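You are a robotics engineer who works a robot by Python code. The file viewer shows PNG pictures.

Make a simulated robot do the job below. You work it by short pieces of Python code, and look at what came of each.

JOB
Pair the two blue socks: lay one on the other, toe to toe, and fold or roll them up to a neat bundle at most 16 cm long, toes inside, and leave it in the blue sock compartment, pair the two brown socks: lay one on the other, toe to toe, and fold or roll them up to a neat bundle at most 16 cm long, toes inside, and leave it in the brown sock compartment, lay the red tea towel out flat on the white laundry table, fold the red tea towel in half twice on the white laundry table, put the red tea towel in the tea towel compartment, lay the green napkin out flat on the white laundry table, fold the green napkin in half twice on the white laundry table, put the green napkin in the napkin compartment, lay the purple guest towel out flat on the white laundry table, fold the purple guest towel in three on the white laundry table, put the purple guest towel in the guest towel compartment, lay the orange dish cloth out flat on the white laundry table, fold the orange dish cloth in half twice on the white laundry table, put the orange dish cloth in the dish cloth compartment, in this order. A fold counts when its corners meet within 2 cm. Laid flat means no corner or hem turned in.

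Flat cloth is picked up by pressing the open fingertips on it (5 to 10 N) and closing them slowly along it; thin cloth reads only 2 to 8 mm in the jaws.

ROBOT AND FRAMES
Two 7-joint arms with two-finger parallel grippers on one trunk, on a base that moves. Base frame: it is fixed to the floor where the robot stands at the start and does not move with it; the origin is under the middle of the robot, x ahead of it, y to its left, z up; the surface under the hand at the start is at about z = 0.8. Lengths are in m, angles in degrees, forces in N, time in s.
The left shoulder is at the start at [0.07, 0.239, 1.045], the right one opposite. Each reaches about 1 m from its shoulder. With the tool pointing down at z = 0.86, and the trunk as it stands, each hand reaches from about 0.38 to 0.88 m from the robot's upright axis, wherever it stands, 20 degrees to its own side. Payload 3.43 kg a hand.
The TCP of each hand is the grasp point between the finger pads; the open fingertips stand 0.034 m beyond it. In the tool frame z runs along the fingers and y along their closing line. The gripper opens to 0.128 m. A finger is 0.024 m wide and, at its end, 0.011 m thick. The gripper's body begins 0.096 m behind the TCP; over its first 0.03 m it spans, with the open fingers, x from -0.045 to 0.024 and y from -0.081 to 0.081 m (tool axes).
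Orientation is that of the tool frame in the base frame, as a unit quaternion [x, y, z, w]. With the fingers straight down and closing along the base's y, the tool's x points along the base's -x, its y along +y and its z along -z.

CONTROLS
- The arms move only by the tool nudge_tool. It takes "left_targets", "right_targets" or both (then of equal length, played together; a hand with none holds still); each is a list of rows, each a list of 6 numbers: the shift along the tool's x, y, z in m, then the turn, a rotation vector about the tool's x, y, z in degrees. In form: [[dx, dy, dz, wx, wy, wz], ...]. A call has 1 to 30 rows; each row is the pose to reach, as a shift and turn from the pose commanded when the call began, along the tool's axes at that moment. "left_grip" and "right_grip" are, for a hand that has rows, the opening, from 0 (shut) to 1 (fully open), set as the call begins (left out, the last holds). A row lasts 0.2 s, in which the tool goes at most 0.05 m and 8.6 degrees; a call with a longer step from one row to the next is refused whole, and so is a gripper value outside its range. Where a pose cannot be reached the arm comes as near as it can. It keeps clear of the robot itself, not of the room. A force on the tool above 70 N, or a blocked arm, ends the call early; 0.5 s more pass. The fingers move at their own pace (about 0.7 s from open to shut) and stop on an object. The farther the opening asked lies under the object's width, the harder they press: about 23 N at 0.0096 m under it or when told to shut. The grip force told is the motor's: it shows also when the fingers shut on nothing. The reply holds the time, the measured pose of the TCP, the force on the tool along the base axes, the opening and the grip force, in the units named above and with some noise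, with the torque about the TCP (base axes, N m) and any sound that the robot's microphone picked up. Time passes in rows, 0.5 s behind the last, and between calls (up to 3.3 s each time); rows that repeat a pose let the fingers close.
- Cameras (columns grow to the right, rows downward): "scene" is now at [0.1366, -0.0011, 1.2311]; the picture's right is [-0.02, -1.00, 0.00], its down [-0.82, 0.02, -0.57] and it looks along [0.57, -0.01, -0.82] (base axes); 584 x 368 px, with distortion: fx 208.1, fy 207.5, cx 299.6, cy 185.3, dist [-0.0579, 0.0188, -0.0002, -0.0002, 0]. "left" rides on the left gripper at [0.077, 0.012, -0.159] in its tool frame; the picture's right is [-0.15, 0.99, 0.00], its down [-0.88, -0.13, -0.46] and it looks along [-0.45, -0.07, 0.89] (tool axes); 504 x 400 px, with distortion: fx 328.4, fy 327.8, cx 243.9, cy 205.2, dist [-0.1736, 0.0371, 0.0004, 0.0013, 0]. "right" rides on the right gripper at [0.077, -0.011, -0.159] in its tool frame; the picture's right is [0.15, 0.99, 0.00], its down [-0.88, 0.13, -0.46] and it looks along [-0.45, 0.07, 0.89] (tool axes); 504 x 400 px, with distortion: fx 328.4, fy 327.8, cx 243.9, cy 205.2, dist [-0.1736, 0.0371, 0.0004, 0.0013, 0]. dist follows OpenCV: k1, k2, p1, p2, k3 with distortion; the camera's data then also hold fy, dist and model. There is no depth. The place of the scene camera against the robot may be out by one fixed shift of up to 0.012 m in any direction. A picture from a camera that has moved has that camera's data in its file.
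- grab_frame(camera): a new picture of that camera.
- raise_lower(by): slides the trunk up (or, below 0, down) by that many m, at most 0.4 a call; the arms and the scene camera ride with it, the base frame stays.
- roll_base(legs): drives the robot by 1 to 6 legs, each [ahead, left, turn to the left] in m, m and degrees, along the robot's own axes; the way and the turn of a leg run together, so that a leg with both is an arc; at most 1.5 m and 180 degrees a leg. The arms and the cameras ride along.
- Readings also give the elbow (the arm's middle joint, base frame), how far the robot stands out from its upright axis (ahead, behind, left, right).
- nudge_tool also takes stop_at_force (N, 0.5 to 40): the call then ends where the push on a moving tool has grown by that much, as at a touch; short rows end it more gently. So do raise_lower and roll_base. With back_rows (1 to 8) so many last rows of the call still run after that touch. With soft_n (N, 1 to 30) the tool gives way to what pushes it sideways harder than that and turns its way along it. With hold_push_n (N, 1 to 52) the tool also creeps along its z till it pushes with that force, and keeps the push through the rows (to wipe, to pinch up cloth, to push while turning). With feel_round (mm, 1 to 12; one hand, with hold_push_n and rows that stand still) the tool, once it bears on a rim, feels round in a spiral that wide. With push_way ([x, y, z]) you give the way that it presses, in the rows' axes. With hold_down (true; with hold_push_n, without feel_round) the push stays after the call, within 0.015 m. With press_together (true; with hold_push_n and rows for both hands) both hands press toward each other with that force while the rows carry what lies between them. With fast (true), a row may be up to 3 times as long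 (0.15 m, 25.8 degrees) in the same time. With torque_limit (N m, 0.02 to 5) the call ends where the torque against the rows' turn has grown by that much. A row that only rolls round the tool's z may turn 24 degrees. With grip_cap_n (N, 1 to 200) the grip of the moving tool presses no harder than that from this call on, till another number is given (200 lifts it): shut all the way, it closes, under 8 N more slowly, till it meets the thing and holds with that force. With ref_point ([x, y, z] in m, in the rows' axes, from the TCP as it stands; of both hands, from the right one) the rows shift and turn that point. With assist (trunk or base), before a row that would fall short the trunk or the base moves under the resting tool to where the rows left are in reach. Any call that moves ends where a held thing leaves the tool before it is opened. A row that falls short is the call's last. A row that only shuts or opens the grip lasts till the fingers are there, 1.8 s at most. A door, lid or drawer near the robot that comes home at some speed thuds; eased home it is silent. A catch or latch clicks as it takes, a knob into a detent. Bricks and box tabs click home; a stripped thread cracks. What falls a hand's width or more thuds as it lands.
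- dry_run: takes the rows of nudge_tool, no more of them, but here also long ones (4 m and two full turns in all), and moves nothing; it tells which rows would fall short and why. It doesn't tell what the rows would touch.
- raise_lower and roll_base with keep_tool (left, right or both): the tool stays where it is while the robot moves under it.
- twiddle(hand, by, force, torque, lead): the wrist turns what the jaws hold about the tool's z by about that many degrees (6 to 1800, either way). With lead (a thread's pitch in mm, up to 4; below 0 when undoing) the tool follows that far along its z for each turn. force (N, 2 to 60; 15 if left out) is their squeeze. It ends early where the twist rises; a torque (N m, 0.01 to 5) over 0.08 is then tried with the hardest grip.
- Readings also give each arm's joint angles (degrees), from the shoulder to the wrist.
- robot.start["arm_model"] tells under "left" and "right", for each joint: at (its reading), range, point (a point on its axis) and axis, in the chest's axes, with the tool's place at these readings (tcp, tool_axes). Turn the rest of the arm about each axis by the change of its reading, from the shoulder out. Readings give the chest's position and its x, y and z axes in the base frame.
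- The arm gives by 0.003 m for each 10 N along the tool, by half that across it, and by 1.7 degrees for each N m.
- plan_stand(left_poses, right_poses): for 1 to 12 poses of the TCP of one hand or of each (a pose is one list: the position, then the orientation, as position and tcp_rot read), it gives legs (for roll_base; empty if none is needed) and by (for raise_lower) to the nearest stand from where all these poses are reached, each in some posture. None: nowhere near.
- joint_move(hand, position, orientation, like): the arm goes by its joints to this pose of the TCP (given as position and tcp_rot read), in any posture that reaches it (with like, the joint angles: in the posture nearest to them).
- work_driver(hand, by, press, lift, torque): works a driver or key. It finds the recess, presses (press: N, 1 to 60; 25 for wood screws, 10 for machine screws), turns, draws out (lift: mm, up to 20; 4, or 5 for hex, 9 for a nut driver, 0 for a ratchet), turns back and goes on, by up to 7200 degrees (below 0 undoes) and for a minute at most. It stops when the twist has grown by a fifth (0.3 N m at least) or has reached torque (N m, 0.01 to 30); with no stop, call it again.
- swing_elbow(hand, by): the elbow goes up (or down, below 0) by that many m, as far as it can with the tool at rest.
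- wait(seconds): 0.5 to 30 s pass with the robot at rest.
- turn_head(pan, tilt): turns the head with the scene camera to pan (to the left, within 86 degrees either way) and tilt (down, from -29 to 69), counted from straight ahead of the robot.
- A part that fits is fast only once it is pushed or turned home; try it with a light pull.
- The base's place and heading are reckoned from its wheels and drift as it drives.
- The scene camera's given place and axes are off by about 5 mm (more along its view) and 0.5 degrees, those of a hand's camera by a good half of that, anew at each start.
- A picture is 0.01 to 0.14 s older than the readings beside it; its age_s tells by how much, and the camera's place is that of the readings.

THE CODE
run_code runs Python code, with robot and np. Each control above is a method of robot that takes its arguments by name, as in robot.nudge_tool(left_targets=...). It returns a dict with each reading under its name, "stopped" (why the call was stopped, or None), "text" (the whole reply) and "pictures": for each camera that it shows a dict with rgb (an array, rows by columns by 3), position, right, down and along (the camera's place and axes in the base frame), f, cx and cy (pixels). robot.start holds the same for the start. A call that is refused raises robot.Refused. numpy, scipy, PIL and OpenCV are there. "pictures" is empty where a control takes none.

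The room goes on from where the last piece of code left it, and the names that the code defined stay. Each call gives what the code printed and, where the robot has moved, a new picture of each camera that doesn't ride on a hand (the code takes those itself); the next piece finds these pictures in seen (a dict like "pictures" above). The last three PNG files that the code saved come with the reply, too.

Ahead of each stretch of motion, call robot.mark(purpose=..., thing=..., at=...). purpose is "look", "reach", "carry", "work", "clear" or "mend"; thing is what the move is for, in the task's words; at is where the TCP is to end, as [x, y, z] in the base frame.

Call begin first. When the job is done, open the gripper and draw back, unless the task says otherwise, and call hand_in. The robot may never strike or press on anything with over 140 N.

Request:
begin()

```text
The code runs in /workdir/runs/start0.
t: 0.0
left_position: [0.5933, 0.2912, 1.1499]
left_tcp_rot: [-0.001, 1.0, 0.0, -0.001]
left_contact_force: [-0.3, 0.0, 0.7]
left_torque: [-0.03, 0.02, -0.03]
left_width: 0.1277
left_finger_force: 0.0
left_joint angles: [122.4, 40.1, -88.0, 82.0, 112.9, -115.2, 47.6]
left_elbow: [0.3624, 0.4919, 1.2328]
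right_position: [0.6892, -0.2209, 1.0468]
right_tcp_rot: [0.001, 1.0, 0.001, 0.0]
right_contact_force: [0.0, 0.0, 0.6]
right_torque: [0.0, -0.02, 0.03]
right_width: 0.1281
right_finger_force: 0.1
right_joint angles: [102.7, 28.4, -72.8, 72.0, -86.1, 115.3, -133.8]
right_elbow: [0.4515, -0.4145, 1.1428]
trunk travel left (down, up): [-0.525, 0.415]
robot x, y, heading: [0.0014, -0.0018, -0.0]
stands out: [0.747, 0.299, 0.566, 0.499]
chest position: [0.0047, 0.0002, 1.0435]
chest axes: [[1.0, 0.0, -0.0046], [0.0, 1.0, -0.0003], [0.0046, 0.0003, 1.0]]
head pan, tilt: [-1.1, 55.1]
at 0 s; pictures: scene
```

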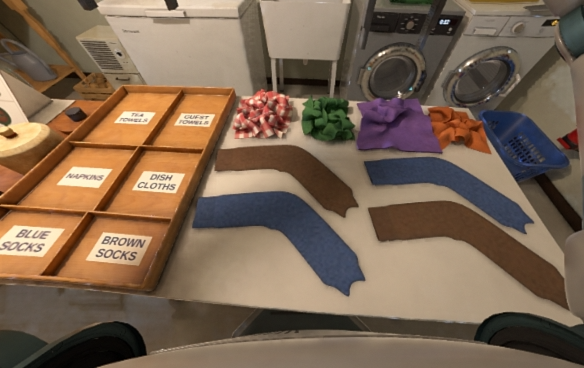

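```python
import cv2, json, os
from PIL import Image
print(os.getcwd())
S=robot.start
print({k:(v if k not in('pictures','text') else '') for k,v in S.items()})
P=S['pictures']['scene']
print({k:v for k,v in P.items() if k!='rgb'})
def save(p,name,s=1):
    im=Image.fromarray(np.asarray(p['rgb'] if isinstance(p,dict) else p).astype(np.uint8))
    if s!=1: im=im.resize((int(im.width*s),int(im.height*s)),Image.LANCZOS)
    im.save(name)
save(P,'s0.png',3)
L=robot.grab_frame(camera='left'); R=robot.grab_frame(camera='right')
print(L.keys())
save(L['pictures']['left'],'l0.png',2); save(R['pictures']['right'],'r0.png',2)
print({k:v for k,v in L['pictures']['left'].items() if k!='rgb'})
```

```text
/workdir/runs/start0
{'stopped': None, 'text': '', 't': 0.0, 'left_position': [0.5933, 0.2912, 1.1499], 'left_tcp_rot': [-0.001, 1.0, 0.0, -0.001], 'left_contact_force': [-0.3, 0.0, 0.7], 'left_torque': [-0.03, 0.02, -0.03], 'left_width': 0.1277, 'left_finger_force': 0.0, 'left_joint angles': [122.4, 40.1, -88.0, 82.0, 112.9, -115.2, 47.6], 'left_elbow': [0.3624, 0.4919, 1.2328], 'right_position': [0.6892, -0.2209, 1.0468], 'right_tcp_rot': [0.001, 1.0, 0.001, 0.0], 'right_contact_force': [0.0, 0.0, 0.6], 'right_torque': [0.0, -0.02, 0.03], 'right_width': 0.1281, 'right_finger_force': 0.1, 'right_joint angles': [102.7, 28.4, -72.8, 72.0, -86.1, 115.3, -133.8], 'right_elbow': [0.4515, -0.4145, 1.1428], 'trunk travel left (down, up)': [-0.525, 0.415], 'robot x, y, heading': [0.0014, -0.0018, -0.0], 'stands out': [0.747, 0.299, 0.566, 0.499], 'chest position': [0.0047, 0.0002, 1.0435], 'chest axes': [[1.0, 0.0, -0.0046], [0.0, 1.0, -0.0003], [0.0046, 0.0003, 1.0]], 'head pan, tilt': [-1.1, 55.1], 'pictures': '', 'arm_model': {'left': {'at': [122.4, 40.08, -87.95, 82.02, 112.9, -115.22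, 47.65], 'range': [[-66.0, 170.0], [-23.0, 147.0], [-147.0, 147.0], [2.0, 144.0], [-164.0, 164.0], [-115.0, 115.0], [-172.0, 172.0]], 'point': [[0.0652, 0.1629, 0.0007], [0.0652, 0.2391, 0.0007], [0.148, 0.3218, 0.0538], [0.3582, 0.4899, 0.19], [0.4421, 0.4423, 0.2481], [0.581, 0.2894, 0.3467], [0.5814, 0.2894, 0.2917]], 'axis': [[0.0, -1.0, -0.0003], [-0.5396, -0.0003, 0.8419], [-0.6441, -0.6438, -0.4131], [0.5586, -0.027, -0.829], [-0.6069, 0.6679, -0.4308], [-0.7381, -0.6746, -0.0061], [-0.0079, -0.0003, 1.0]], 'slides': [False, False, False, False, False, False, False], 'tcp': [0.5828, 0.2894, 0.1107], 'tool_axes': [[-1.0, -0.0012, -0.0079], [-0.0012, 1.0, 0.0003], [0.0079, 0.0003, -1.0]]}, 'right': {'at': [102.72, 28.39, -72.79, 72.02, -86.08, 115.3, -133.79], 'range': [[-66.0, 170.0], [-23.0, 147.0], [-147.0, 147.0], [2.0, 144.0], [-164.0, 164.0], [-115.0, 115.0], [-172.0, 172.0]], 'point': [[0.0652, -0.1636, 0.0006], [0.0652, -0.2398, 0.0006], [0.1754, -0.3009, 0.026], [0.4447, -0.4161, 0.0979], [0.5346, -0.3691, 0.1467], [0.6771, -0.2198, 0.2457], [0.6775, -0.2197, 0.1907]], 'axis': [[0.0, -1.0, -0.0003], [0.2246, 0.0003, -0.9744], [0.8572, -0.4756, 0.1975], [-0.3517, -0.2606, 0.8991], [0.6224, 0.6523, 0.4325], [-0.7216, 0.6923, -0.0057], [0.008, 0.0002, -1.0]], 'slides': [False, False, False, False, False, False, False], 'tcp': [0.679, -0.2197, 0.0097], 'tool_axes': [[-1.0, 0.0003, -0.008], [0.0003, 1.0, 0.0002], [0.008, 0.0002, -1.0]]}}}
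{'position': array([ 1.3660e-01, -1.1000e-03,  1.2311e+00]), 'right': array([-1.940e-02, -9.998e-01,  4.000e-04]), 'down': array([-0.8225,  0.0157, -0.5685]), 'along': array([ 0.5684, -0.0114, -0.8227]), 'f': 208.1, 'cx': 299.6, 'cy': 185.3, 'fy': 207.5, 'dist': array([-0.0579,  0.0188, -0.0002, -0.0002,  0.    ]), 'model': 'radial', 'age_s': 0.056}
dict_keys(['stopped', 'text', 'taken', 'pictures'])
{'position': array([0.5184, 0.3017, 1.3082]), 'right': array([ 0.1458,  0.9893, -0.0026]), 'down': array([ 0.881 , -0.1287,  0.4552]), 'along': array([ 0.45  , -0.0687, -0.8905]), 'f': 328.4, 'cx': 243.9, 'cy': 205.2, 'fy': 327.8, 'dist': array([-0.1736,  0.0371,  0.0004,  0.0013,  0.    ]), 'model': 'radial', 'age_s': 0.036}
at 0 s; pictures: s0.png, l0.png, r0.png
```

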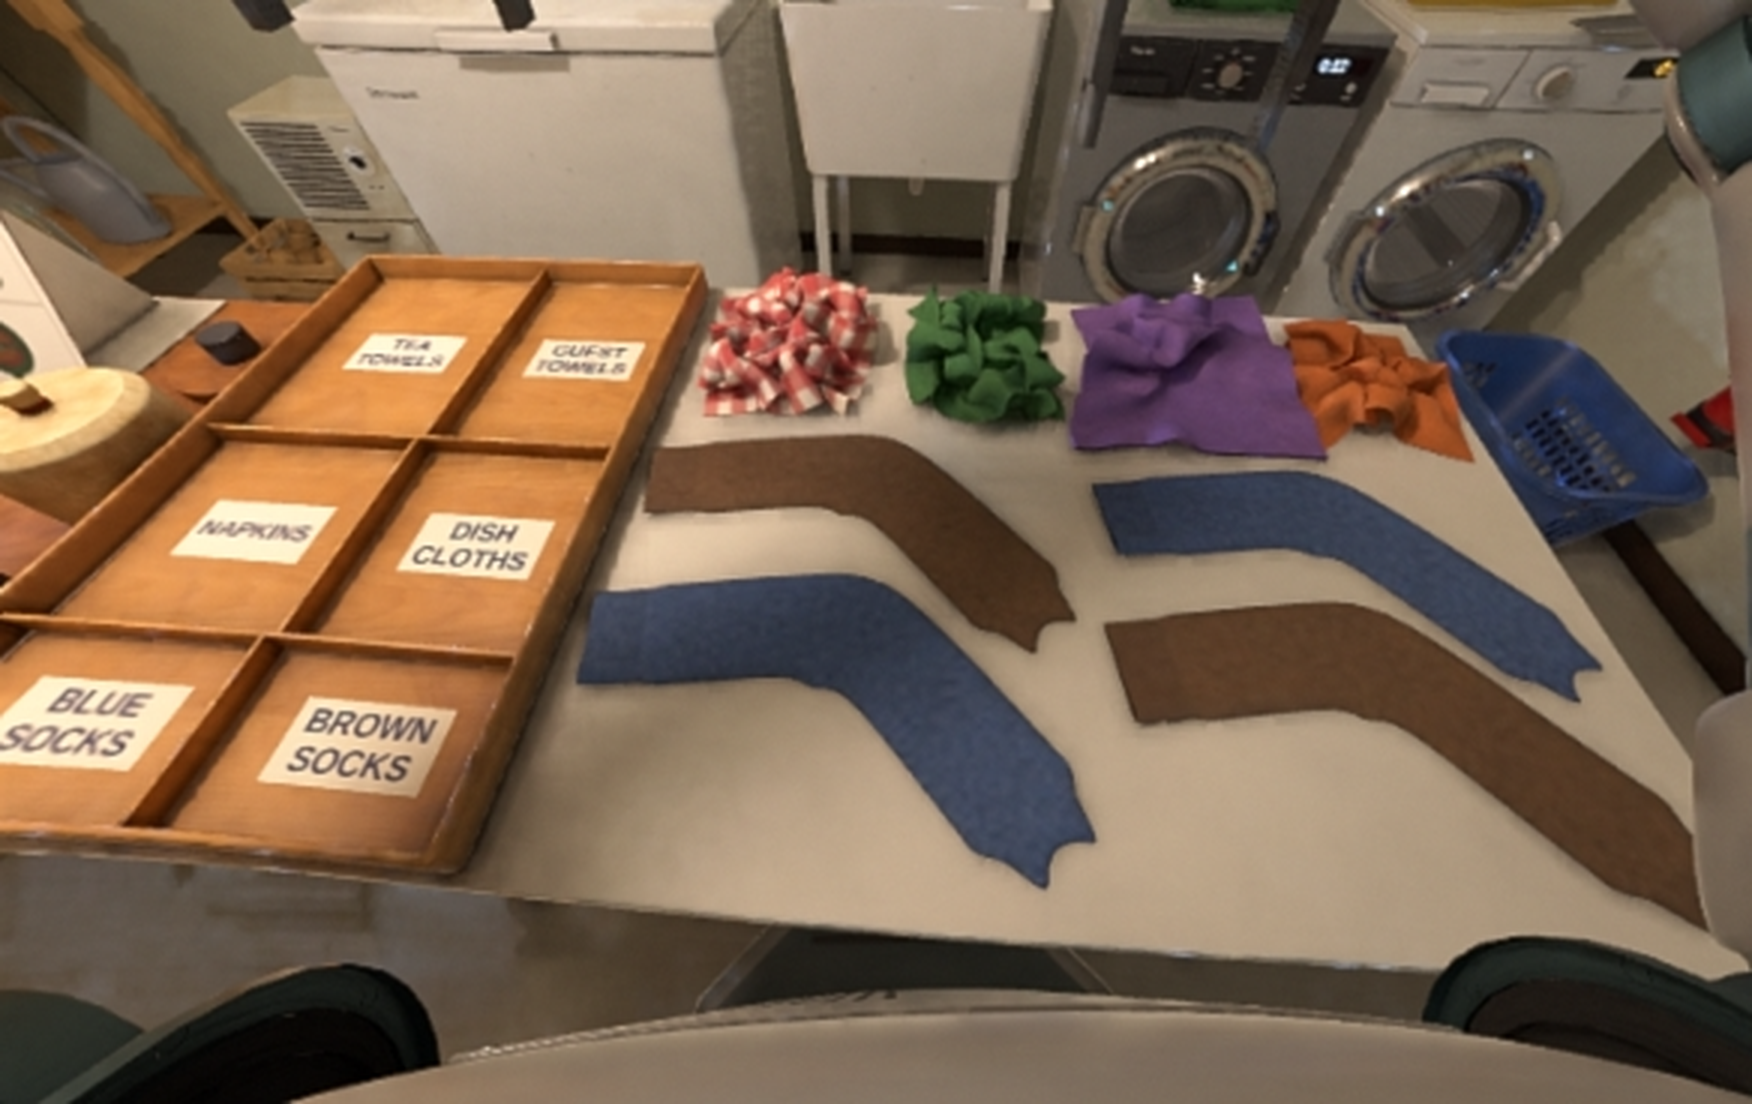

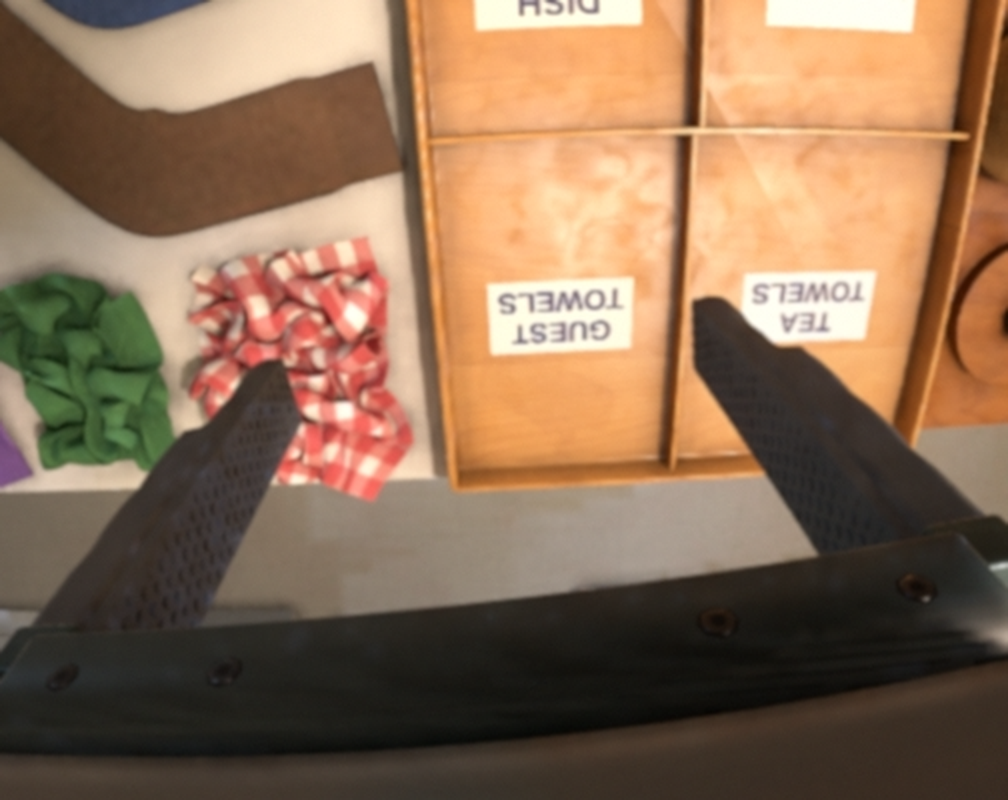

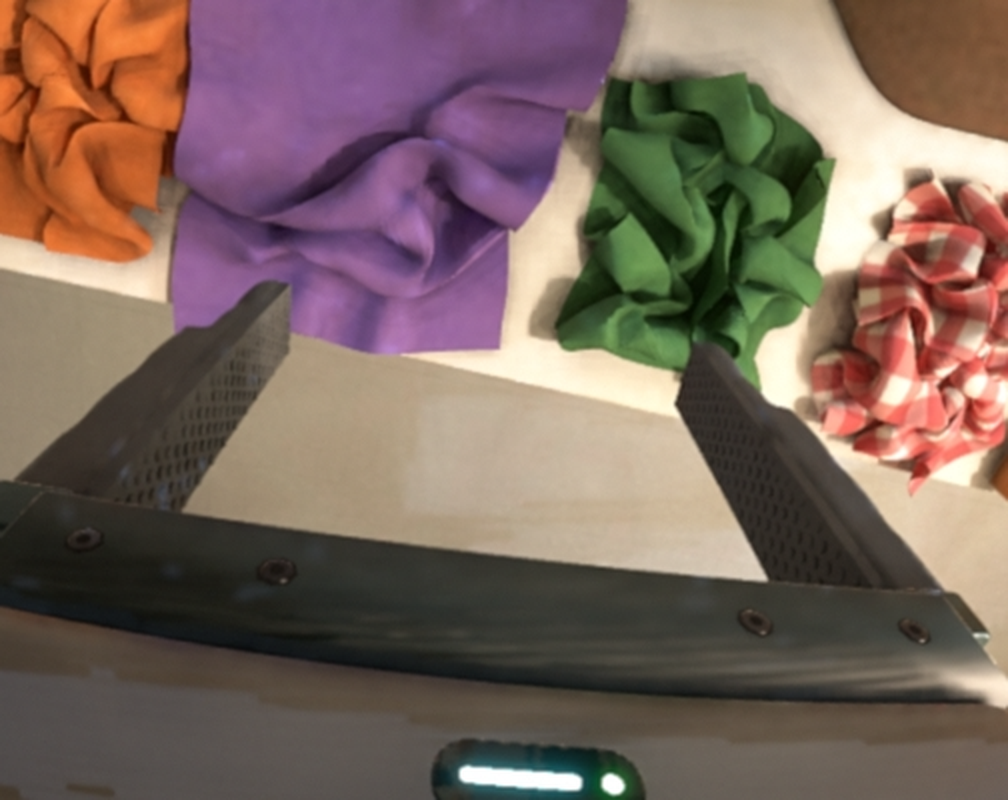

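```python
from scipy.spatial.transform import Rotation as Rot, Slerp
from PIL import ImageDraw
def Kd(p): return np.array([[p['f'],0,p['cx']],[0,p.get('fy',p['f']),p['cy']],[0,0,1.]]), np.array(p.get('dist',np.zeros(5)),float)
def Rc(p): return np.array([p['right'],p['down'],p['along']],float)
def proj(p,X):
    X=np.asarray(X,float).reshape(-1,3); c=(X-p['position'])@Rc(p).T
    z=np.where(c[:,2]>1e-3,c[:,2],np.nan); x=c[:,0]/z; y=c[:,1]/z
    K,d=Kd(p); r2=x*x+y*y; k=1+d[0]*r2+d[1]*r2**2+d[4]*r2**3
    xd=x*k+2*d[2]*x*y+d[3]*(r2+2*x*x); yd=y*k+d[2]*(r2+2*y*y)+2*d[3]*x*y
    uv=np.stack([K[0,0]*xd+K[0,2],K[1,1]*yd+K[1,2]],1)
    uv[r2>(4.5 if p['f']<250 else 1.6)]=np.nan
    return uv
def ray(p,uv):
    K,d=Kd(p); n=cv2.undistortPointsIter(np.array(uv,float).reshape(-1,1,2),K,d,None,None,(3,100,1e-9)).reshape(-1,2)
    v=np.c_[n,np.ones(len(n))]@Rc(p); return v/np.linalg.norm(v,axis=1)[:,None]
def back(p,uv,z):
    v=ray(p,uv); t=(z-p['position'][2])/v[:,2]; return p['position']+v*t[:,None]
def tri(obs):
    A=np.zeros((3,3));b=np.zeros(3);rs=[]
    for p,uv in obs:
        v=ray(p,[uv])[0];M=np.eye(3)-np.outer(v,v);A+=M;b+=M@p['position'];rs.append((M,p['position']))
    X=np.linalg.solve(A,b); return X,[round(float(np.linalg.norm(M@(X-o))),4) for M,o in rs]
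ZT=0.8
def ortho_arr(p,xr,yr,z,ppm):
    xs=xr[1]-(np.arange(int(round((xr[1]-xr[0])*ppm))))/ppm; ys=yr[1]-(np.arange(int(round((yr[1]-yr[0])*ppm))))/ppm
    Y,X=np.meshgrid(ys,xs); uv=proj(p,np.stack([X.ravel(),Y.ravel(),np.full(X.size,z)],1))
    uv=np.nan_to_num(uv,nan=-100).astype(np.float32)
    return cv2.remap(np.asarray(p['rgb']).astype(np.uint8),uv[:,0].reshape(X.shape),uv[:,1].reshape(X.shape),cv2.INTER_CUBIC)
def ortho(p,name,xr=(0.15,0.9),yr=(-0.8,0.75),z=None,ppm=1100,step=0.05,pts=None,gain=1):
    z=ZT if z is None else z
    a=ortho_arr(p,xr,yr,z,ppm)
    if gain!=1: a=np.clip(a.astype(float)*gain,0,255).astype(np.uint8)
    im=Image.fromarray(a); d=ImageDraw.Draw(im,'RGBA')
    for x in np.arange(np.ceil(xr[0]/step-1e-6)*step,xr[1]+1e-6,step):
        r=(xr[1]-x)*ppm; d.line([(0,r),(im.width,r)],fill=(0,255,255,60)); d.text((2,r+1),'%.2f'%x,fill=(255,255,0,255))
    for y in np.arange(np.ceil(yr[0]/step-1e-6)*step,yr[1]+1e-6,step):
        c=(yr[1]-y)*ppm; d.line([(c,0),(c,im.height)],fill=(0,255,255,60)); d.text((c+2,2),'%.2f'%y,fill=(255,255,0,255))
    if pts is not None:
        for q in pts:
            c=(yr[1]-q[1])*ppm; r=(xr[1]-q[0])*ppm; d.ellipse([c-3,r-3,c+3,r+3],outline=(255,0,255,255),width=2)
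    im.save(name); return im
PL=L['pictures']['left'];PR=R['pictures']['right']
ortho(P,'o0.png'); ortho(PL,'o1.png'); ortho(PR,'o2.png')
# triangulate some
print(tri([(P,(653/3,448/3)),(PL,(402/2,171/2))]), tri([(P,(644/3,512/3)),(PL,(373/2,63/2))]))
```

```text
(array([0.56628653, 0.22793532, 0.79931626]), [0.0002, 0.0002]) (array([0.48688517, 0.22059054, 0.7984708 ]), [0.0012, 0.0012])
at 0 s; pictures: o0.png, o1.png, o2.png
```

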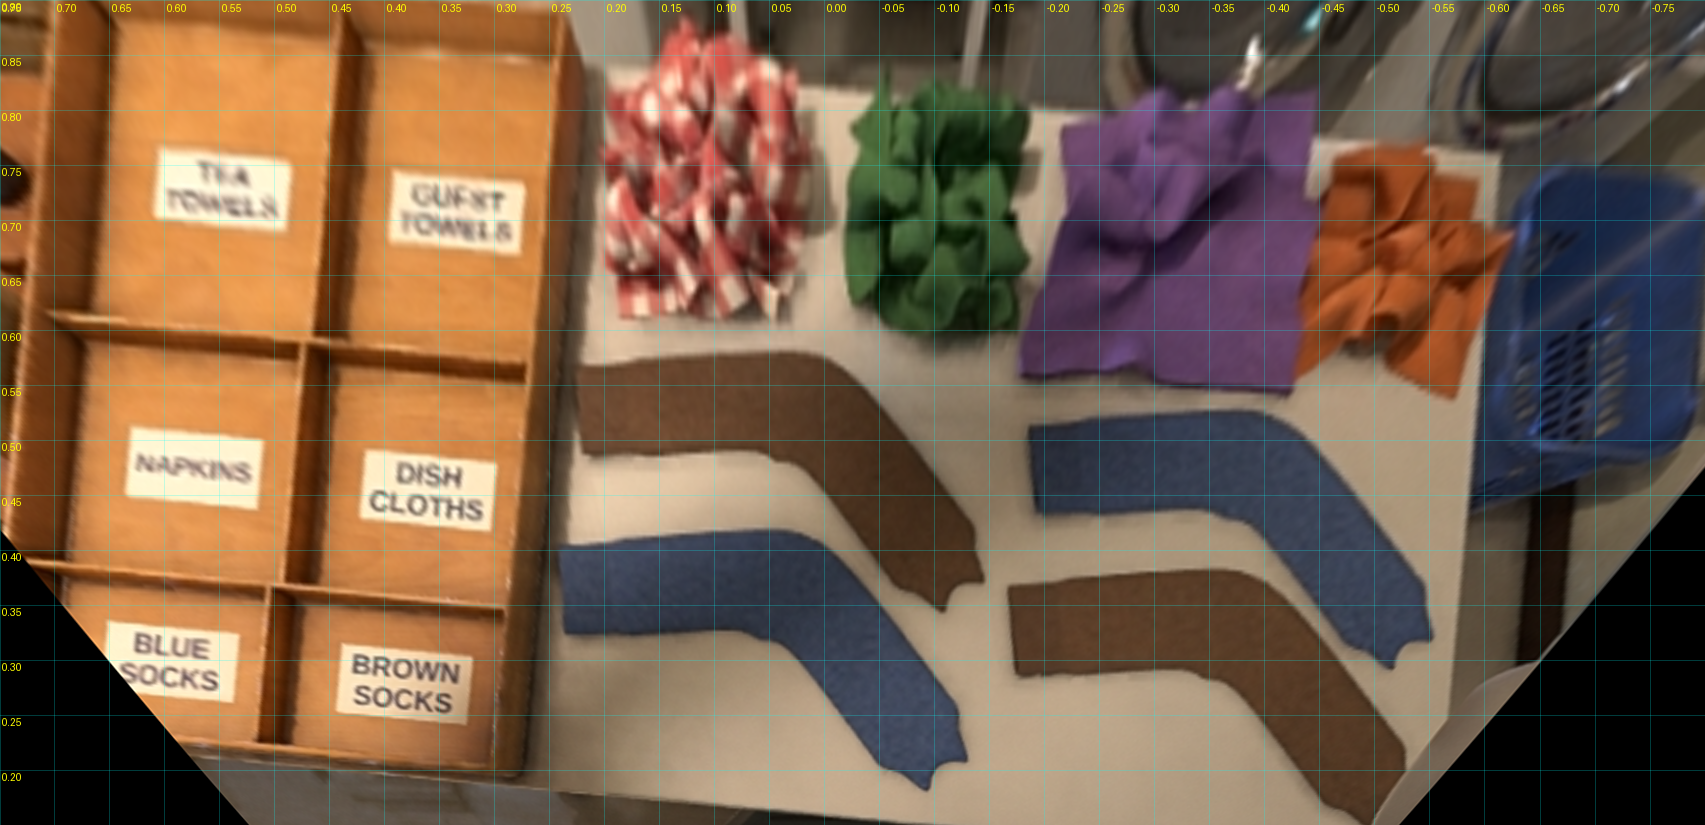

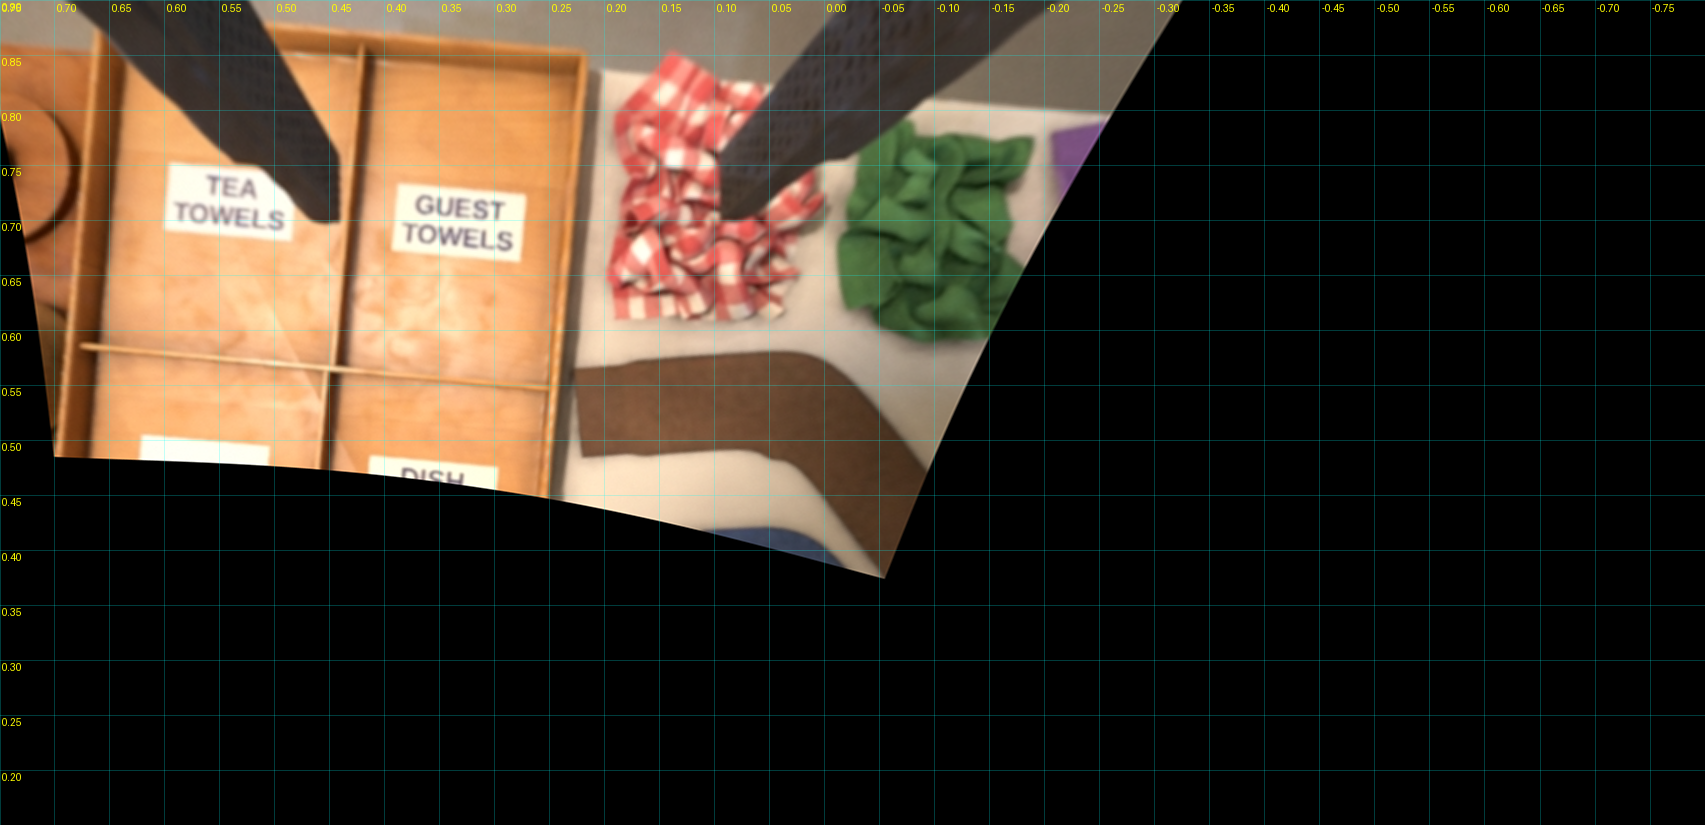

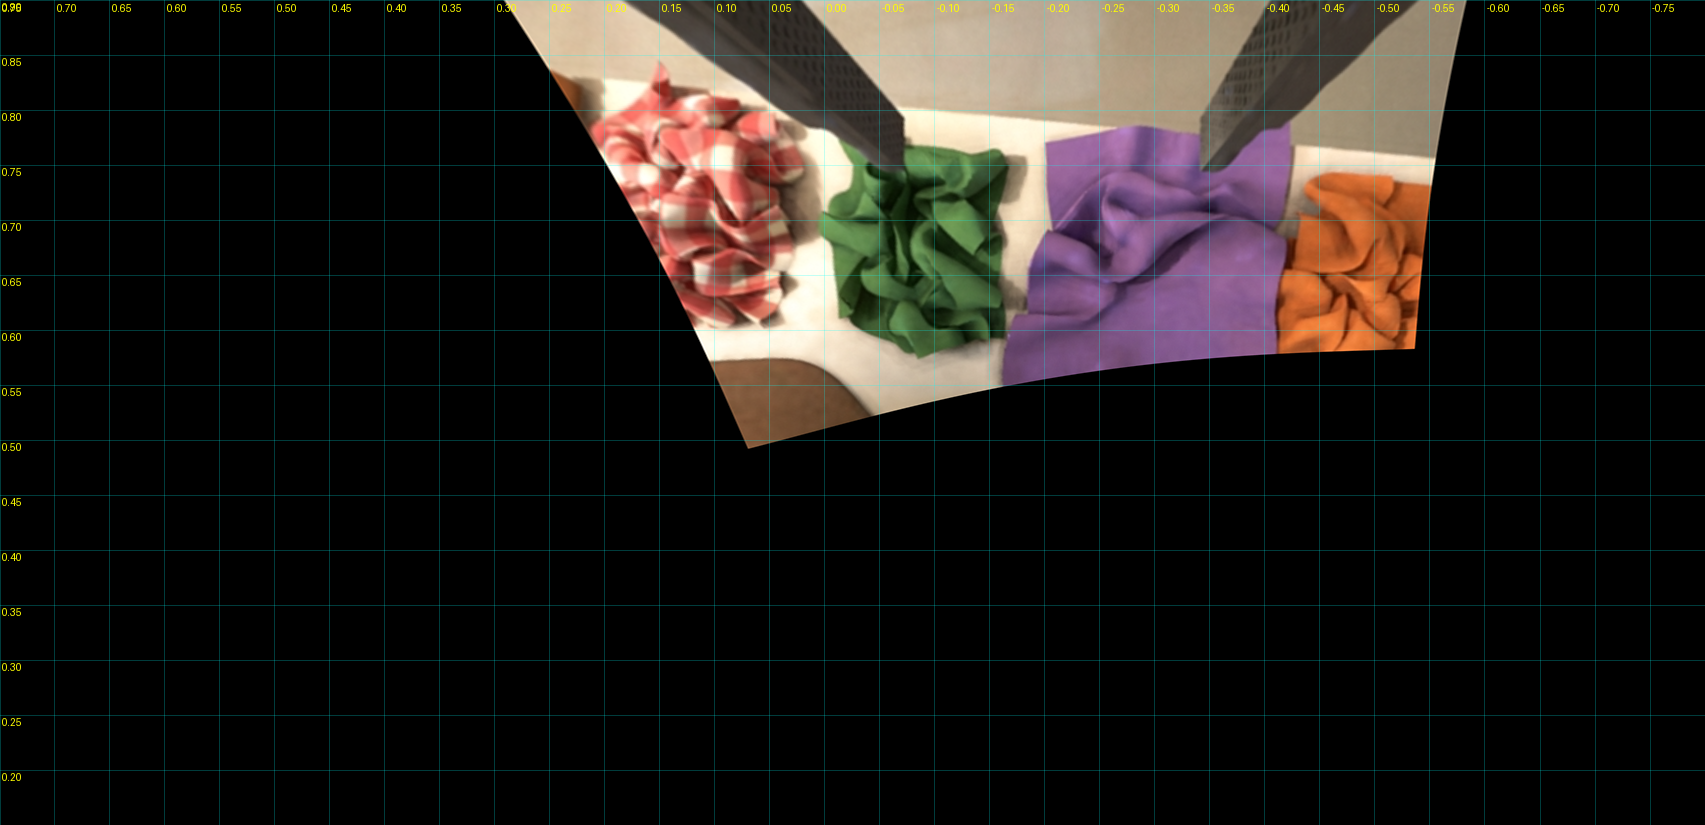

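```python
import time
print(os.cpu_count())
AM=S['arm_model']
def fk(h,q):
    m=AM[h]; R=np.eye(3); t=np.zeros(3); pts=[];axs=[]
    for i in range(7):
        a=np.array(m['axis'][i]);a=a/np.linalg.norm(a);p=np.array(m['point'][i])
        pts.append(R@p+t);axs.append(R@a)
        Ri=Rot.from_rotvec(a*np.radians(q[i]-m['at'][i])).as_matrix()
        t=R@(p-Ri@p)+t; R=R@Ri
    T=np.array(m['tool_axes']).T
    return R@np.array(m['tcp'])+t, R@T, np.array(pts), np.array(axs)
def Rdown(yaw=0,tilt=0,tdir=0):
    # yaw about base z ; tilt: fingertips lean toward azimuth tdir by tilt deg
    R0=np.diag([-1.,1,-1]); R=Rot.from_euler('z',yaw,degrees=True).as_matrix()@R0
    if tilt:
        d=np.array([np.cos(np.radians(tdir)),np.sin(np.radians(tdir)),0]); ax=np.cross([0,0,-1.],d)
        R=Rot.from_rotvec(ax*np.radians(tilt)).as_matrix()@R
    return R
def ik(h,p,R,q0,it=80):
    lo=np.array(AM[h]['range'])[:,0];hi=np.array(AM[h]['range'])[:,1];q=np.clip(np.array(q0,float),lo,hi)
    for k in range(it):
        pp,RR,pts,axs=fk(h,q)
        e=np.r_[p-pp,0.3*Rot.from_matrix(R@RR.T).as_rotvec()]
        if np.linalg.norm(e)<5e-4: break
        J=np.r_[np.cross(axs,pp-pts).T,0.3*axs.T]
        free=np.ones(7,bool)
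        for _ in range(3):
            Jf=J*free; dq=Jf.T@np.linalg.solve(Jf@Jf.T+4e-4*np.eye(6),e)
            bad=((q<=lo+1e-6)&(dq<0))|((q>=hi-1e-6)&(dq>0))
            if not bad.any():break
            free&=~bad
        dq=np.degrees(dq); dq*=min(1,15/np.abs(dq).max()); q=np.clip(q+dq,lo,hi)
    return q,np.linalg.norm(e)
t0=time.time()
for dz in (0,0.12,0.24,0.36):
    print('trunk',dz)
    for x in np.arange(0.95,0.14,-0.1):
        row=''
        for y in np.arange(0.7,-0.51,-0.1):
            q,e=ik('left',np.array([x,y,0.834-1.0435-dz]),Rdown(0),AM['left']['at'],40)
            row+=' #' if e<2e-3 else ' .'
        print('%.2f'%x,row)
print(time.time()-t0)
```

```text
2
trunk 0
0.95  . . . . . . . . . . . . .
0.85  . . . . . . . . . . . . .
0.75  . . # # # # # # # . . . .
0.65  # # # # # # # # # # . . .
0.55  # # # # # # # # # # . . .
0.45  # # # # # # # # # # . . .
0.35  # # # # . . # # # # . . .
0.25  # # # . . . . . # # . . .
0.15  # # . . . . . . # . . . .
trunk 0.12
0.95  . . . . . . . . . . . . .
0.85  . . . . . . . . . . . . .
0.75  . . # # # # # # # . . . .
0.65  # # # # # # # # # # . . .
0.55  # # # # # # # # # # . . .
0.45  # # # # # # # # # # . . .
0.35  # # # # . . # # # # . . .
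0.25  # # # . . . . # # # . . .
0.15  # # . . . . . . # . . . .
trunk 0.24
0.95  . . . . . . . . . . . . .
0.85  . . . . . . . . . . . . .
0.75  . . # # # # # # . . . . .
0.65  . # # # # # # # # . . . .
0.55  # # # # # # # # # # . . .
0.45  # # # # # # # # # # . . .
0.35  # # # # # # # # # # . . .
0.25  # # # # . . # # # # . . .
0.15  # # # . . . . # # # . . .
trunk 0.36
0.95  . . . . . . . . . . . . .
0.85  . . . . . . . . . . . . .
0.75  . . . . # # . . . . . . .
0.65  . # # # # # # # # . . . .
0.55  # # # # # # # # # # . . .
0.45  # # # # # # # # # # . . .
0.35  # # # # # # # # # # . . .
0.25  # # # # # # # # # # . . .
0.15  # # # # # # # # # # . . .
11.382469177246094
at 0 s; pictures: none, as the robot has not moved
```

```python
ST=dict(S)
def upd(r):
    for k,v in r.items():
        if k not in('pictures','text'): ST[k]=v
    return r
def pose(h):
    return np.array(ST[h+'_position'],float), Rot.from_quat(ST[h+'_tcp_rot']).as_matrix()
def cmdpose(h):
    p,R=pose(h); F=np.array(ST[h+'_contact_force'],float)
    if np.linalg.norm(F)>2.5:
        f=R.T@F; p=p-R@(f*np.array([0.00015,0.00015,0.0003]))
    return p,R
def rel(p0,R0,p,R):
    return [float(v) for v in np.r_[R0.T@(np.asarray(p)-p0),np.degrees(Rot.from_matrix(R0.T@R).as_rotvec())]]
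def show(r=None):
    print('t',ST['t'],'stopped:',ST.get('stopped'),'| chest',ST['chest position'],'base',ST['robot x, y, heading'])
    for h in('left','right'):
        print(' ',h,ST[h+'_position'],'q',ST[h+'_tcp_rot'],'F',ST[h+'_contact_force'],'w',ST[h+'_width'],'gf',ST[h+'_finger_force'],'J',ST[h+'_joint angles'])
    if r is not None:
        ex=[l for l in r['text'].split('\n') if not any(l.startswith(s) for s in('t:','left_','right_','trunk travel','robot x','stands out','chest','head pan'))]
        if ex: print('  >>',' / '.join(ex))
from scipy.interpolate import PchipInterpolator
def plan(wl=None,wr=None,v=0.04,w=7.0,nmin=2,ease=True,start=None):
    """waypoints lists of (p,R) ; synchronised smooth path -> dict hand: list of (p,R)"""
    W={}
    for h,wp in(('left',wl),('right',wr)):
        if wp is not None:
            s=cmdpose(h) if start is None else start[h]; out=[s]
            for p,R in wp: out.append((np.array(p,float),out[-1][1] if R is None else R))
            W[h]=out
    n=len(next(iter(W.values())))
    seg=np.array([max(max(np.linalg.norm(x[i+1][0]-x[i][0])/v,np.degrees(Rot.from_matrix(x[i][1].T@x[i+1][1]).magnitude())/w) for x in W.values()) for i in range(n-1)])+1e-3
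    s=np.r_[0,np.cumsum(seg)]
    N=max(nmin,int(np.ceil(s[-1]))+(1 if ease else 0))
    while True:
        u=np.arange(1,N+1)/N
        if ease and N>3:
            sp=np.ones(N); sp[0]=0.6; sp[-1]=0.4; sp[-2]=0.8; u=np.cumsum(sp)/sp.sum()
        ss=np.clip(u*s[-1],0,s[-1]); out={}; ok=True
        for h,x in W.items():
            pp=PchipInterpolator(s,np.array([a[0] for a in x]))(ss); RR=Slerp(s,Rot.from_matrix([a[1] for a in x]))(ss).as_matrix()
            out[h]=list(zip(pp,RR)); seq=[x[0]]+out[h]
            for a,b in zip(seq[:-1],seq[1:]):
                if np.linalg.norm(a[0]-b[0])>min(0.049,v*1.25) or np.degrees(Rot.from_matrix(a[1].T@b[1]).magnitude())>8.4: ok=False
        if ok: return out
        N+=1
def play(paths,lg=None,rg=None,hold=0,quiet=False,**kw):
    paths={h:list(x)+[x[-1]]*hold for h,x in paths.items()}
    N=len(next(iter(paths.values()))); i=0; nch=int(np.ceil(N/30)); sz=int(np.ceil(N/nch))
    while i<N:
        a=dict(kw)
        for h,x in paths.items():
            p0,R0=cmdpose(h); a[h+'_targets']=[rel(p0,R0,p,R) for p,R in x[i:i+sz]]
        if i==0:
            if lg is not None: a['left_grip']=float(lg)
            if rg is not None: a['right_grip']=float(rg)
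        r=upd(robot.nudge_tool(**a)); i+=sz
        if r['stopped']: break
    if not quiet or r['stopped']: show(r)
    return r
def go(wl=None,wr=None,lg=None,rg=None,v=0.04,w=7.0,nmin=2,hold=0,quiet=False,**kw):
    return play(plan(wl,wr,v,w,nmin),lg,rg,hold,quiet,**kw)
def dry(wl=None,wr=None):
    a={}
    for h,wp in(('left',wl),('right',wr)):
        if wp is not None:
            p0,R0=cmdpose(h); a[h+'_targets']=[rel(p0,R0,p,R) for p,R in wp]
    r=robot.dry_run(**a); print(r['text']); return r
def cam(c):
    return robot.grab_frame(camera=c)['pictures'][c]
def G(wd): return float(np.clip(wd/0.128,0,1))
def margin(h,q):
    rg=np.array(AM[h]['range']); return float(np.min(np.minimum(q-rg[:,0],rg[:,1]-q)))
for b,dz in((0.1,0.15),(0.1,0.25),(0.15,0.15),(0.15,0.22)):
    c=np.array([0.0047-b,-0.15,1.0435+dz]); out=[]
    for h,p,yaw in(('left',(0.475,-0.21,0.834),0),('left',(0.365,0.22,0.834),0),('right',(0.33,-0.52,0.834),40),('right',(0.22,-0.09,0.834),40),('right',(0.18,-0.5,0.834),40),('right',(0.22,-0.09,0.95),0),('left',(0.62,0.18,0.834),0),('right',(0.62,0.04,0.834),0),('right',(0.55,-0.57,0.834),0),('left',(0.5,0.05,1.2),0),('left',(0.3,0.59,0.85),0),('left',(0.47,0.57,0.85),0)):
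        q,e=ik(h,np.array(p)-c,Rdown(yaw),AM[h]['at']); out.append('%d/%d'%(e*1000,margin(h,q)))
    print(b,dz,out)
print(dry(wr=[((0.33,-0.52,0.834),Rdown(40))]).keys())
```

```text
0.1 0.15 ['0/29', '0/21', '0/9', '0/17', '35/0', '0/13', '0/38', '20/0', '0/21', '0/11', '0/36', '0/40']
0.1 0.25 ['0/27', '0/29', '0/9', '0/22', '0/2', '0/16', '0/46', '36/0', '0/19', '0/19', '0/29', '0/43']
0.15 0.15 ['0/27', '0/30', '0/5', '0/20', '2/0', '0/18', '0/37', '98/0', '0/15', '0/11', '0/38', '0/38']
0.15 0.22 ['0/26', '0/34', '0/4', '0/23', '0/5', '0/19', '0/42', '95/0', '0/13', '0/16', '0/34', '0/31']
right hand would fall short: row 1 (row 1: joint 7 at its end (1 is at the shoulder); short by 0.08 m and 7.0 degrees; another posture of the arm reaches the last pose; with assist the robot looks for a place from which the rows are in reach)
dict_keys(['stopped', 'text', 'right hand would fall short', 'pictures'])
at 0 s; pictures: scene
```

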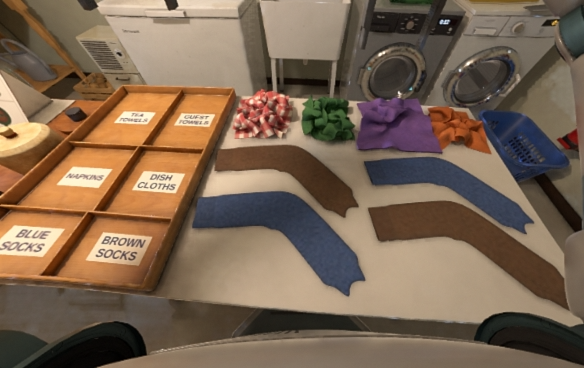

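```python
robot.mark(purpose='reach',thing='blue socks',at=[0.49,0.14,1.37])
r=upd(robot.roll_base(legs=[[-0.11,-0.15,0]])); show(r)
r=upd(robot.raise_lower(by=0.22)); show(r)
P=cam('scene'); PL=cam('left'); PR=cam('right')
ortho(P,'o0.png',xr=(0.08,0.9)); ortho(PR,'o2.png',xr=(0.08,0.9))
```

```text
t 2.2 stopped: None | chest [-0.1083, -0.1525, 1.0446] base [-0.1116, -0.1549, -0.3]
  left [0.4835, 0.1354, 1.1497] q [0.002, 1.0, -0.001, -0.001] F [-0.3, -0.2, 0.3] w 0.1277 gf 0.0 J [122.4, 40.1, -88.0, 81.9, 112.9, -115.3, 47.5]
  right [0.5745, -0.3743, 1.0485] q [0.003, 1.0, 0.0, -0.001] F [-0.7, 0.6, 0.4] w 0.1281 gf 0.0 J [102.7, 28.4, -72.8, 71.9, -86.1, 115.4, -133.8]
t 5.7 stopped: None | chest [-0.1069, -0.1524, 1.2621] base [-0.1115, -0.1549, -0.3]
  left [0.4835, 0.1352, 1.3689] q [0.002, 1.0, 0.0, -0.001] F [0.1, 0.3, 0.2] w 0.1277 gf 0.0 J [122.5, 40.1, -88.1, 82.0, 113.0, -115.3, 47.6]
  right [0.5751, -0.3754, 1.2669] q [0.003, 1.0, 0.0, -0.001] F [-0.1, 0.4, 0.0] w 0.1281 gf 0.1 J [103.0, 28.4, -73.0, 72.0, -85.8, 115.3, -133.7]
at 6 s; pictures: scene, o0.png, o2.png
```

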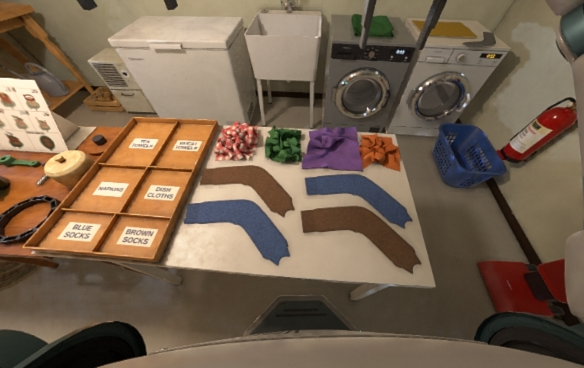

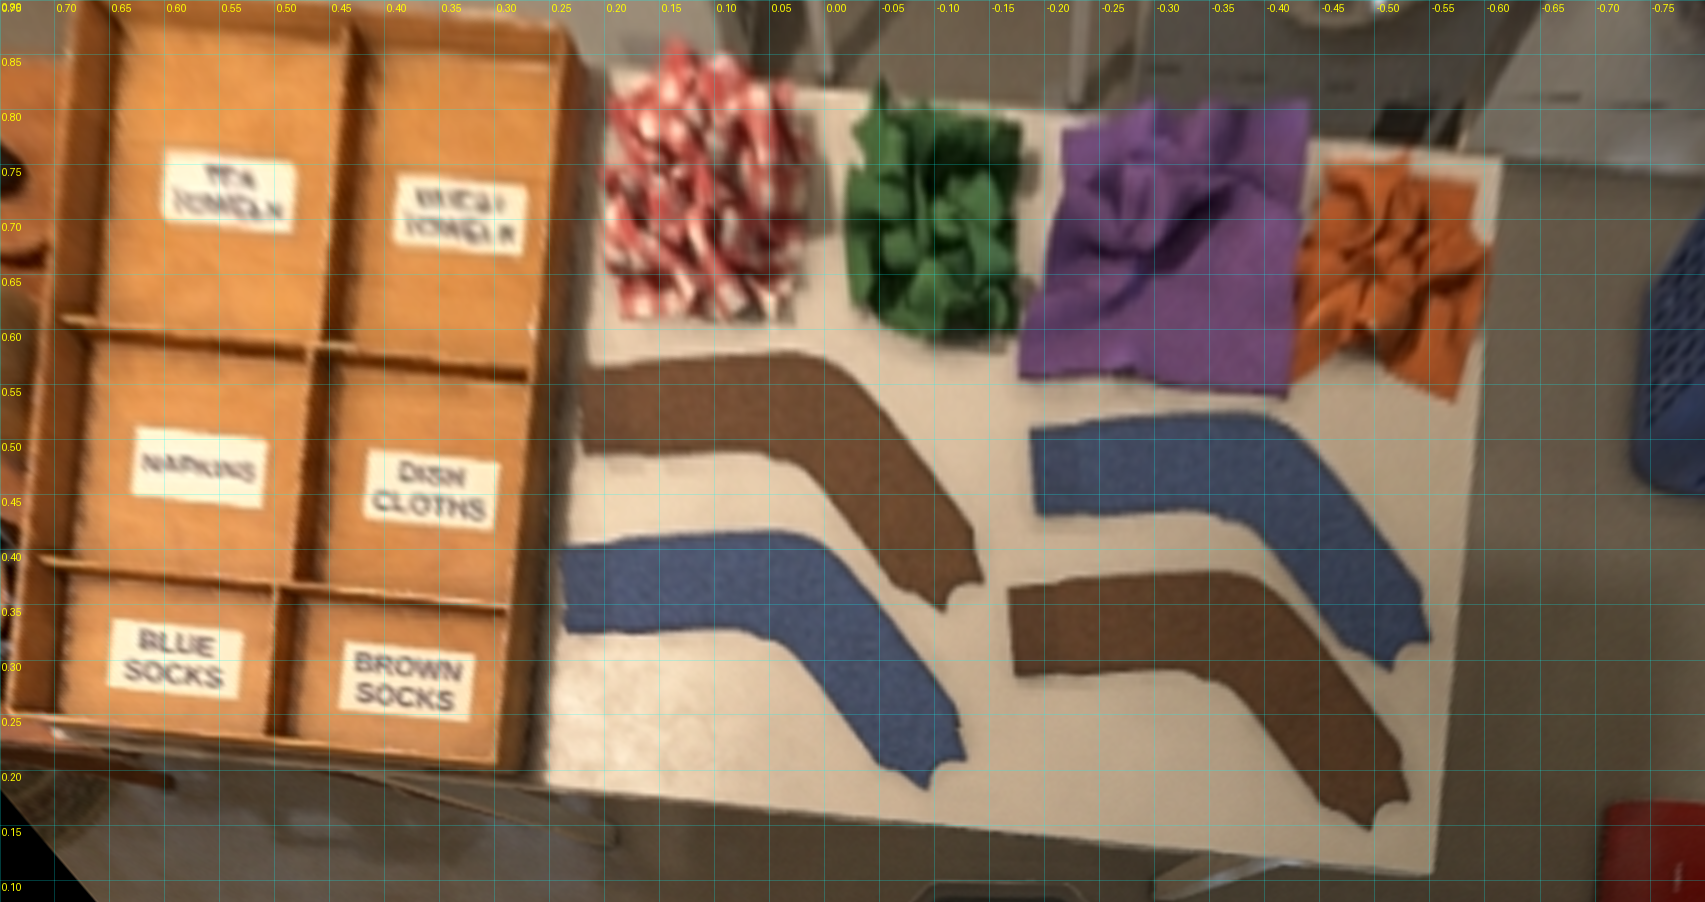

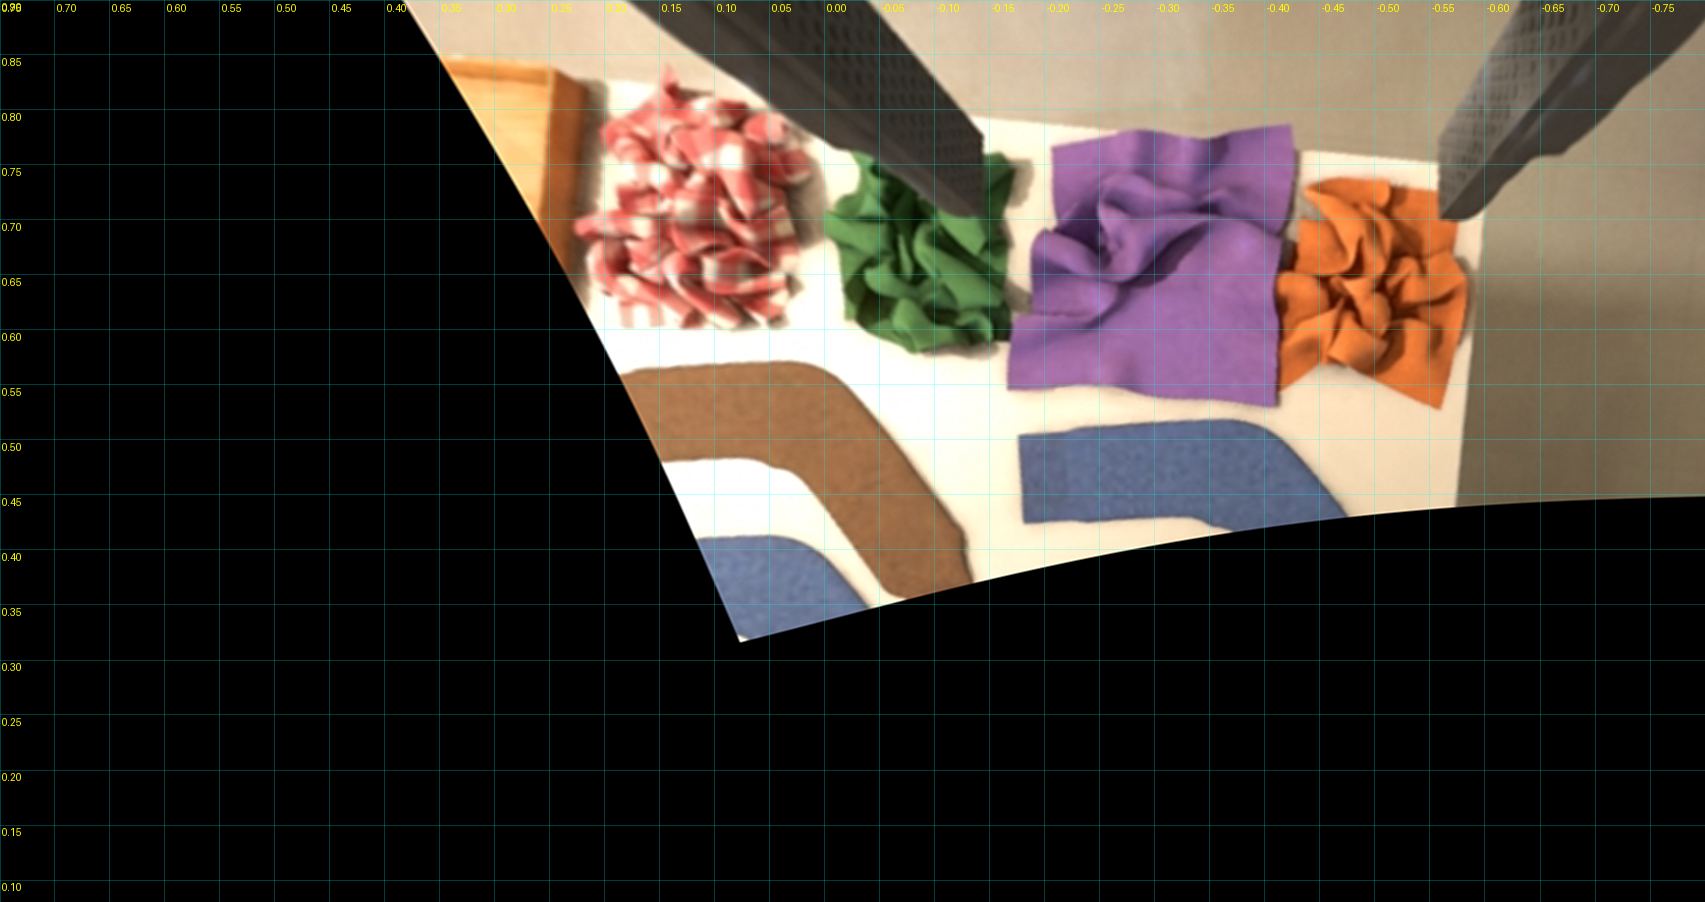

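```python
def chest():
    return np.array(ST['chest position']), np.array(ST['chest axes']).T
def ikb(h,p,R,q0=None):
    c,A=chest(); q0=ST[h+'_joint angles'] if q0 is None else q0
    q,e=ik(h,A.T@(np.array(p)-c),A.T@R,q0); return np.round(q,1),round(e,4),round(margin(h,q),1)
for h in('left','right'):
    c,A=chest(); p,R,_,_=fk(h,ST[h+'_joint angles']); print(h,c+A@p,ST[h+'_position'])
qB=[60,30,-60,90,70,-90,40]
for p,yaw in(((0.227,-0.087,0.93),39),((0.227,-0.087,0.834),39),((0.337,-0.51,0.834),39)):
    print('B',ikb('right',p,Rdown(yaw),qB)); print('A',ikb('right',p,Rdown(yaw)))
for p,yaw in(((0.366,0.213,0.93),-86),((0.366,0.213,0.834),-86),((0.476,-0.214,0.834),-86)):
    print('L',ikb('left',p,Rdown(yaw)))
dry(wl=[((0.366,0.213,0.93),Rdown(-86)),((0.366,0.213,0.834),Rdown(-86)),((0.476,-0.214,0.834),Rdown(-86))]);
dry(wr=[((0.227,-0.087,0.93),Rdown(39)),((0.227,-0.087,0.834),Rdown(39)),((0.337,-0.51,0.834),Rdown(39))]);
```

```text
left [0.47730762 0.1348378  1.37002947] [0.4835, 0.1352, 1.3689]
right [ 0.5703889  -0.37521511  1.27049519] [0.5751, -0.3754, 1.2669]
B (array([  57.6,    3. ,  -79. ,  125.1,   66.6, -114.6,   74.4]), np.float64(0.0), 0.4)
A (array([  73.4,    4.1,  -92.7,  125.1, -105.9,   96.3,  -98.8]), np.float64(0.0), 18.7)
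B (array([  49.7,    6.4,  -85.5,  119.2,   53.5, -107.6,   66. ]), np.float64(0.0), 7.4)
A (array([  64.1,    5.8,  -99.3,  119.2, -118.2,   92.7, -104.4]), np.float64(0.0001), 22.3)
B (array([ 44.1,  63.4, -65.7, 120.9,  64.5, -84.7,  15.1]), np.float64(0.0001), 23.1)
A (array([  58.3,   65.1,  -83.8,  120.9, -113.3,   77.6, -161.7]), np.float64(0.0001), 10.3)
L (array([ 82.4,  67.3, -97.1, 121.8,  79.9, -79.6, -30.1]), np.float64(0.0), 22.2)
L (array([  74.5,   63.9, -102.6,  116. ,   71.2,  -69.6,  -29.4]), np.float64(0.0001), 28.0)
L (array([  77.4,    5.8, -101.9,   80.8,   79.3,  -75.2,   -8. ]), np.float64(0.0001), 28.8)
every row is in reach
every row is in reach
at 6 s; pictures: scene
```

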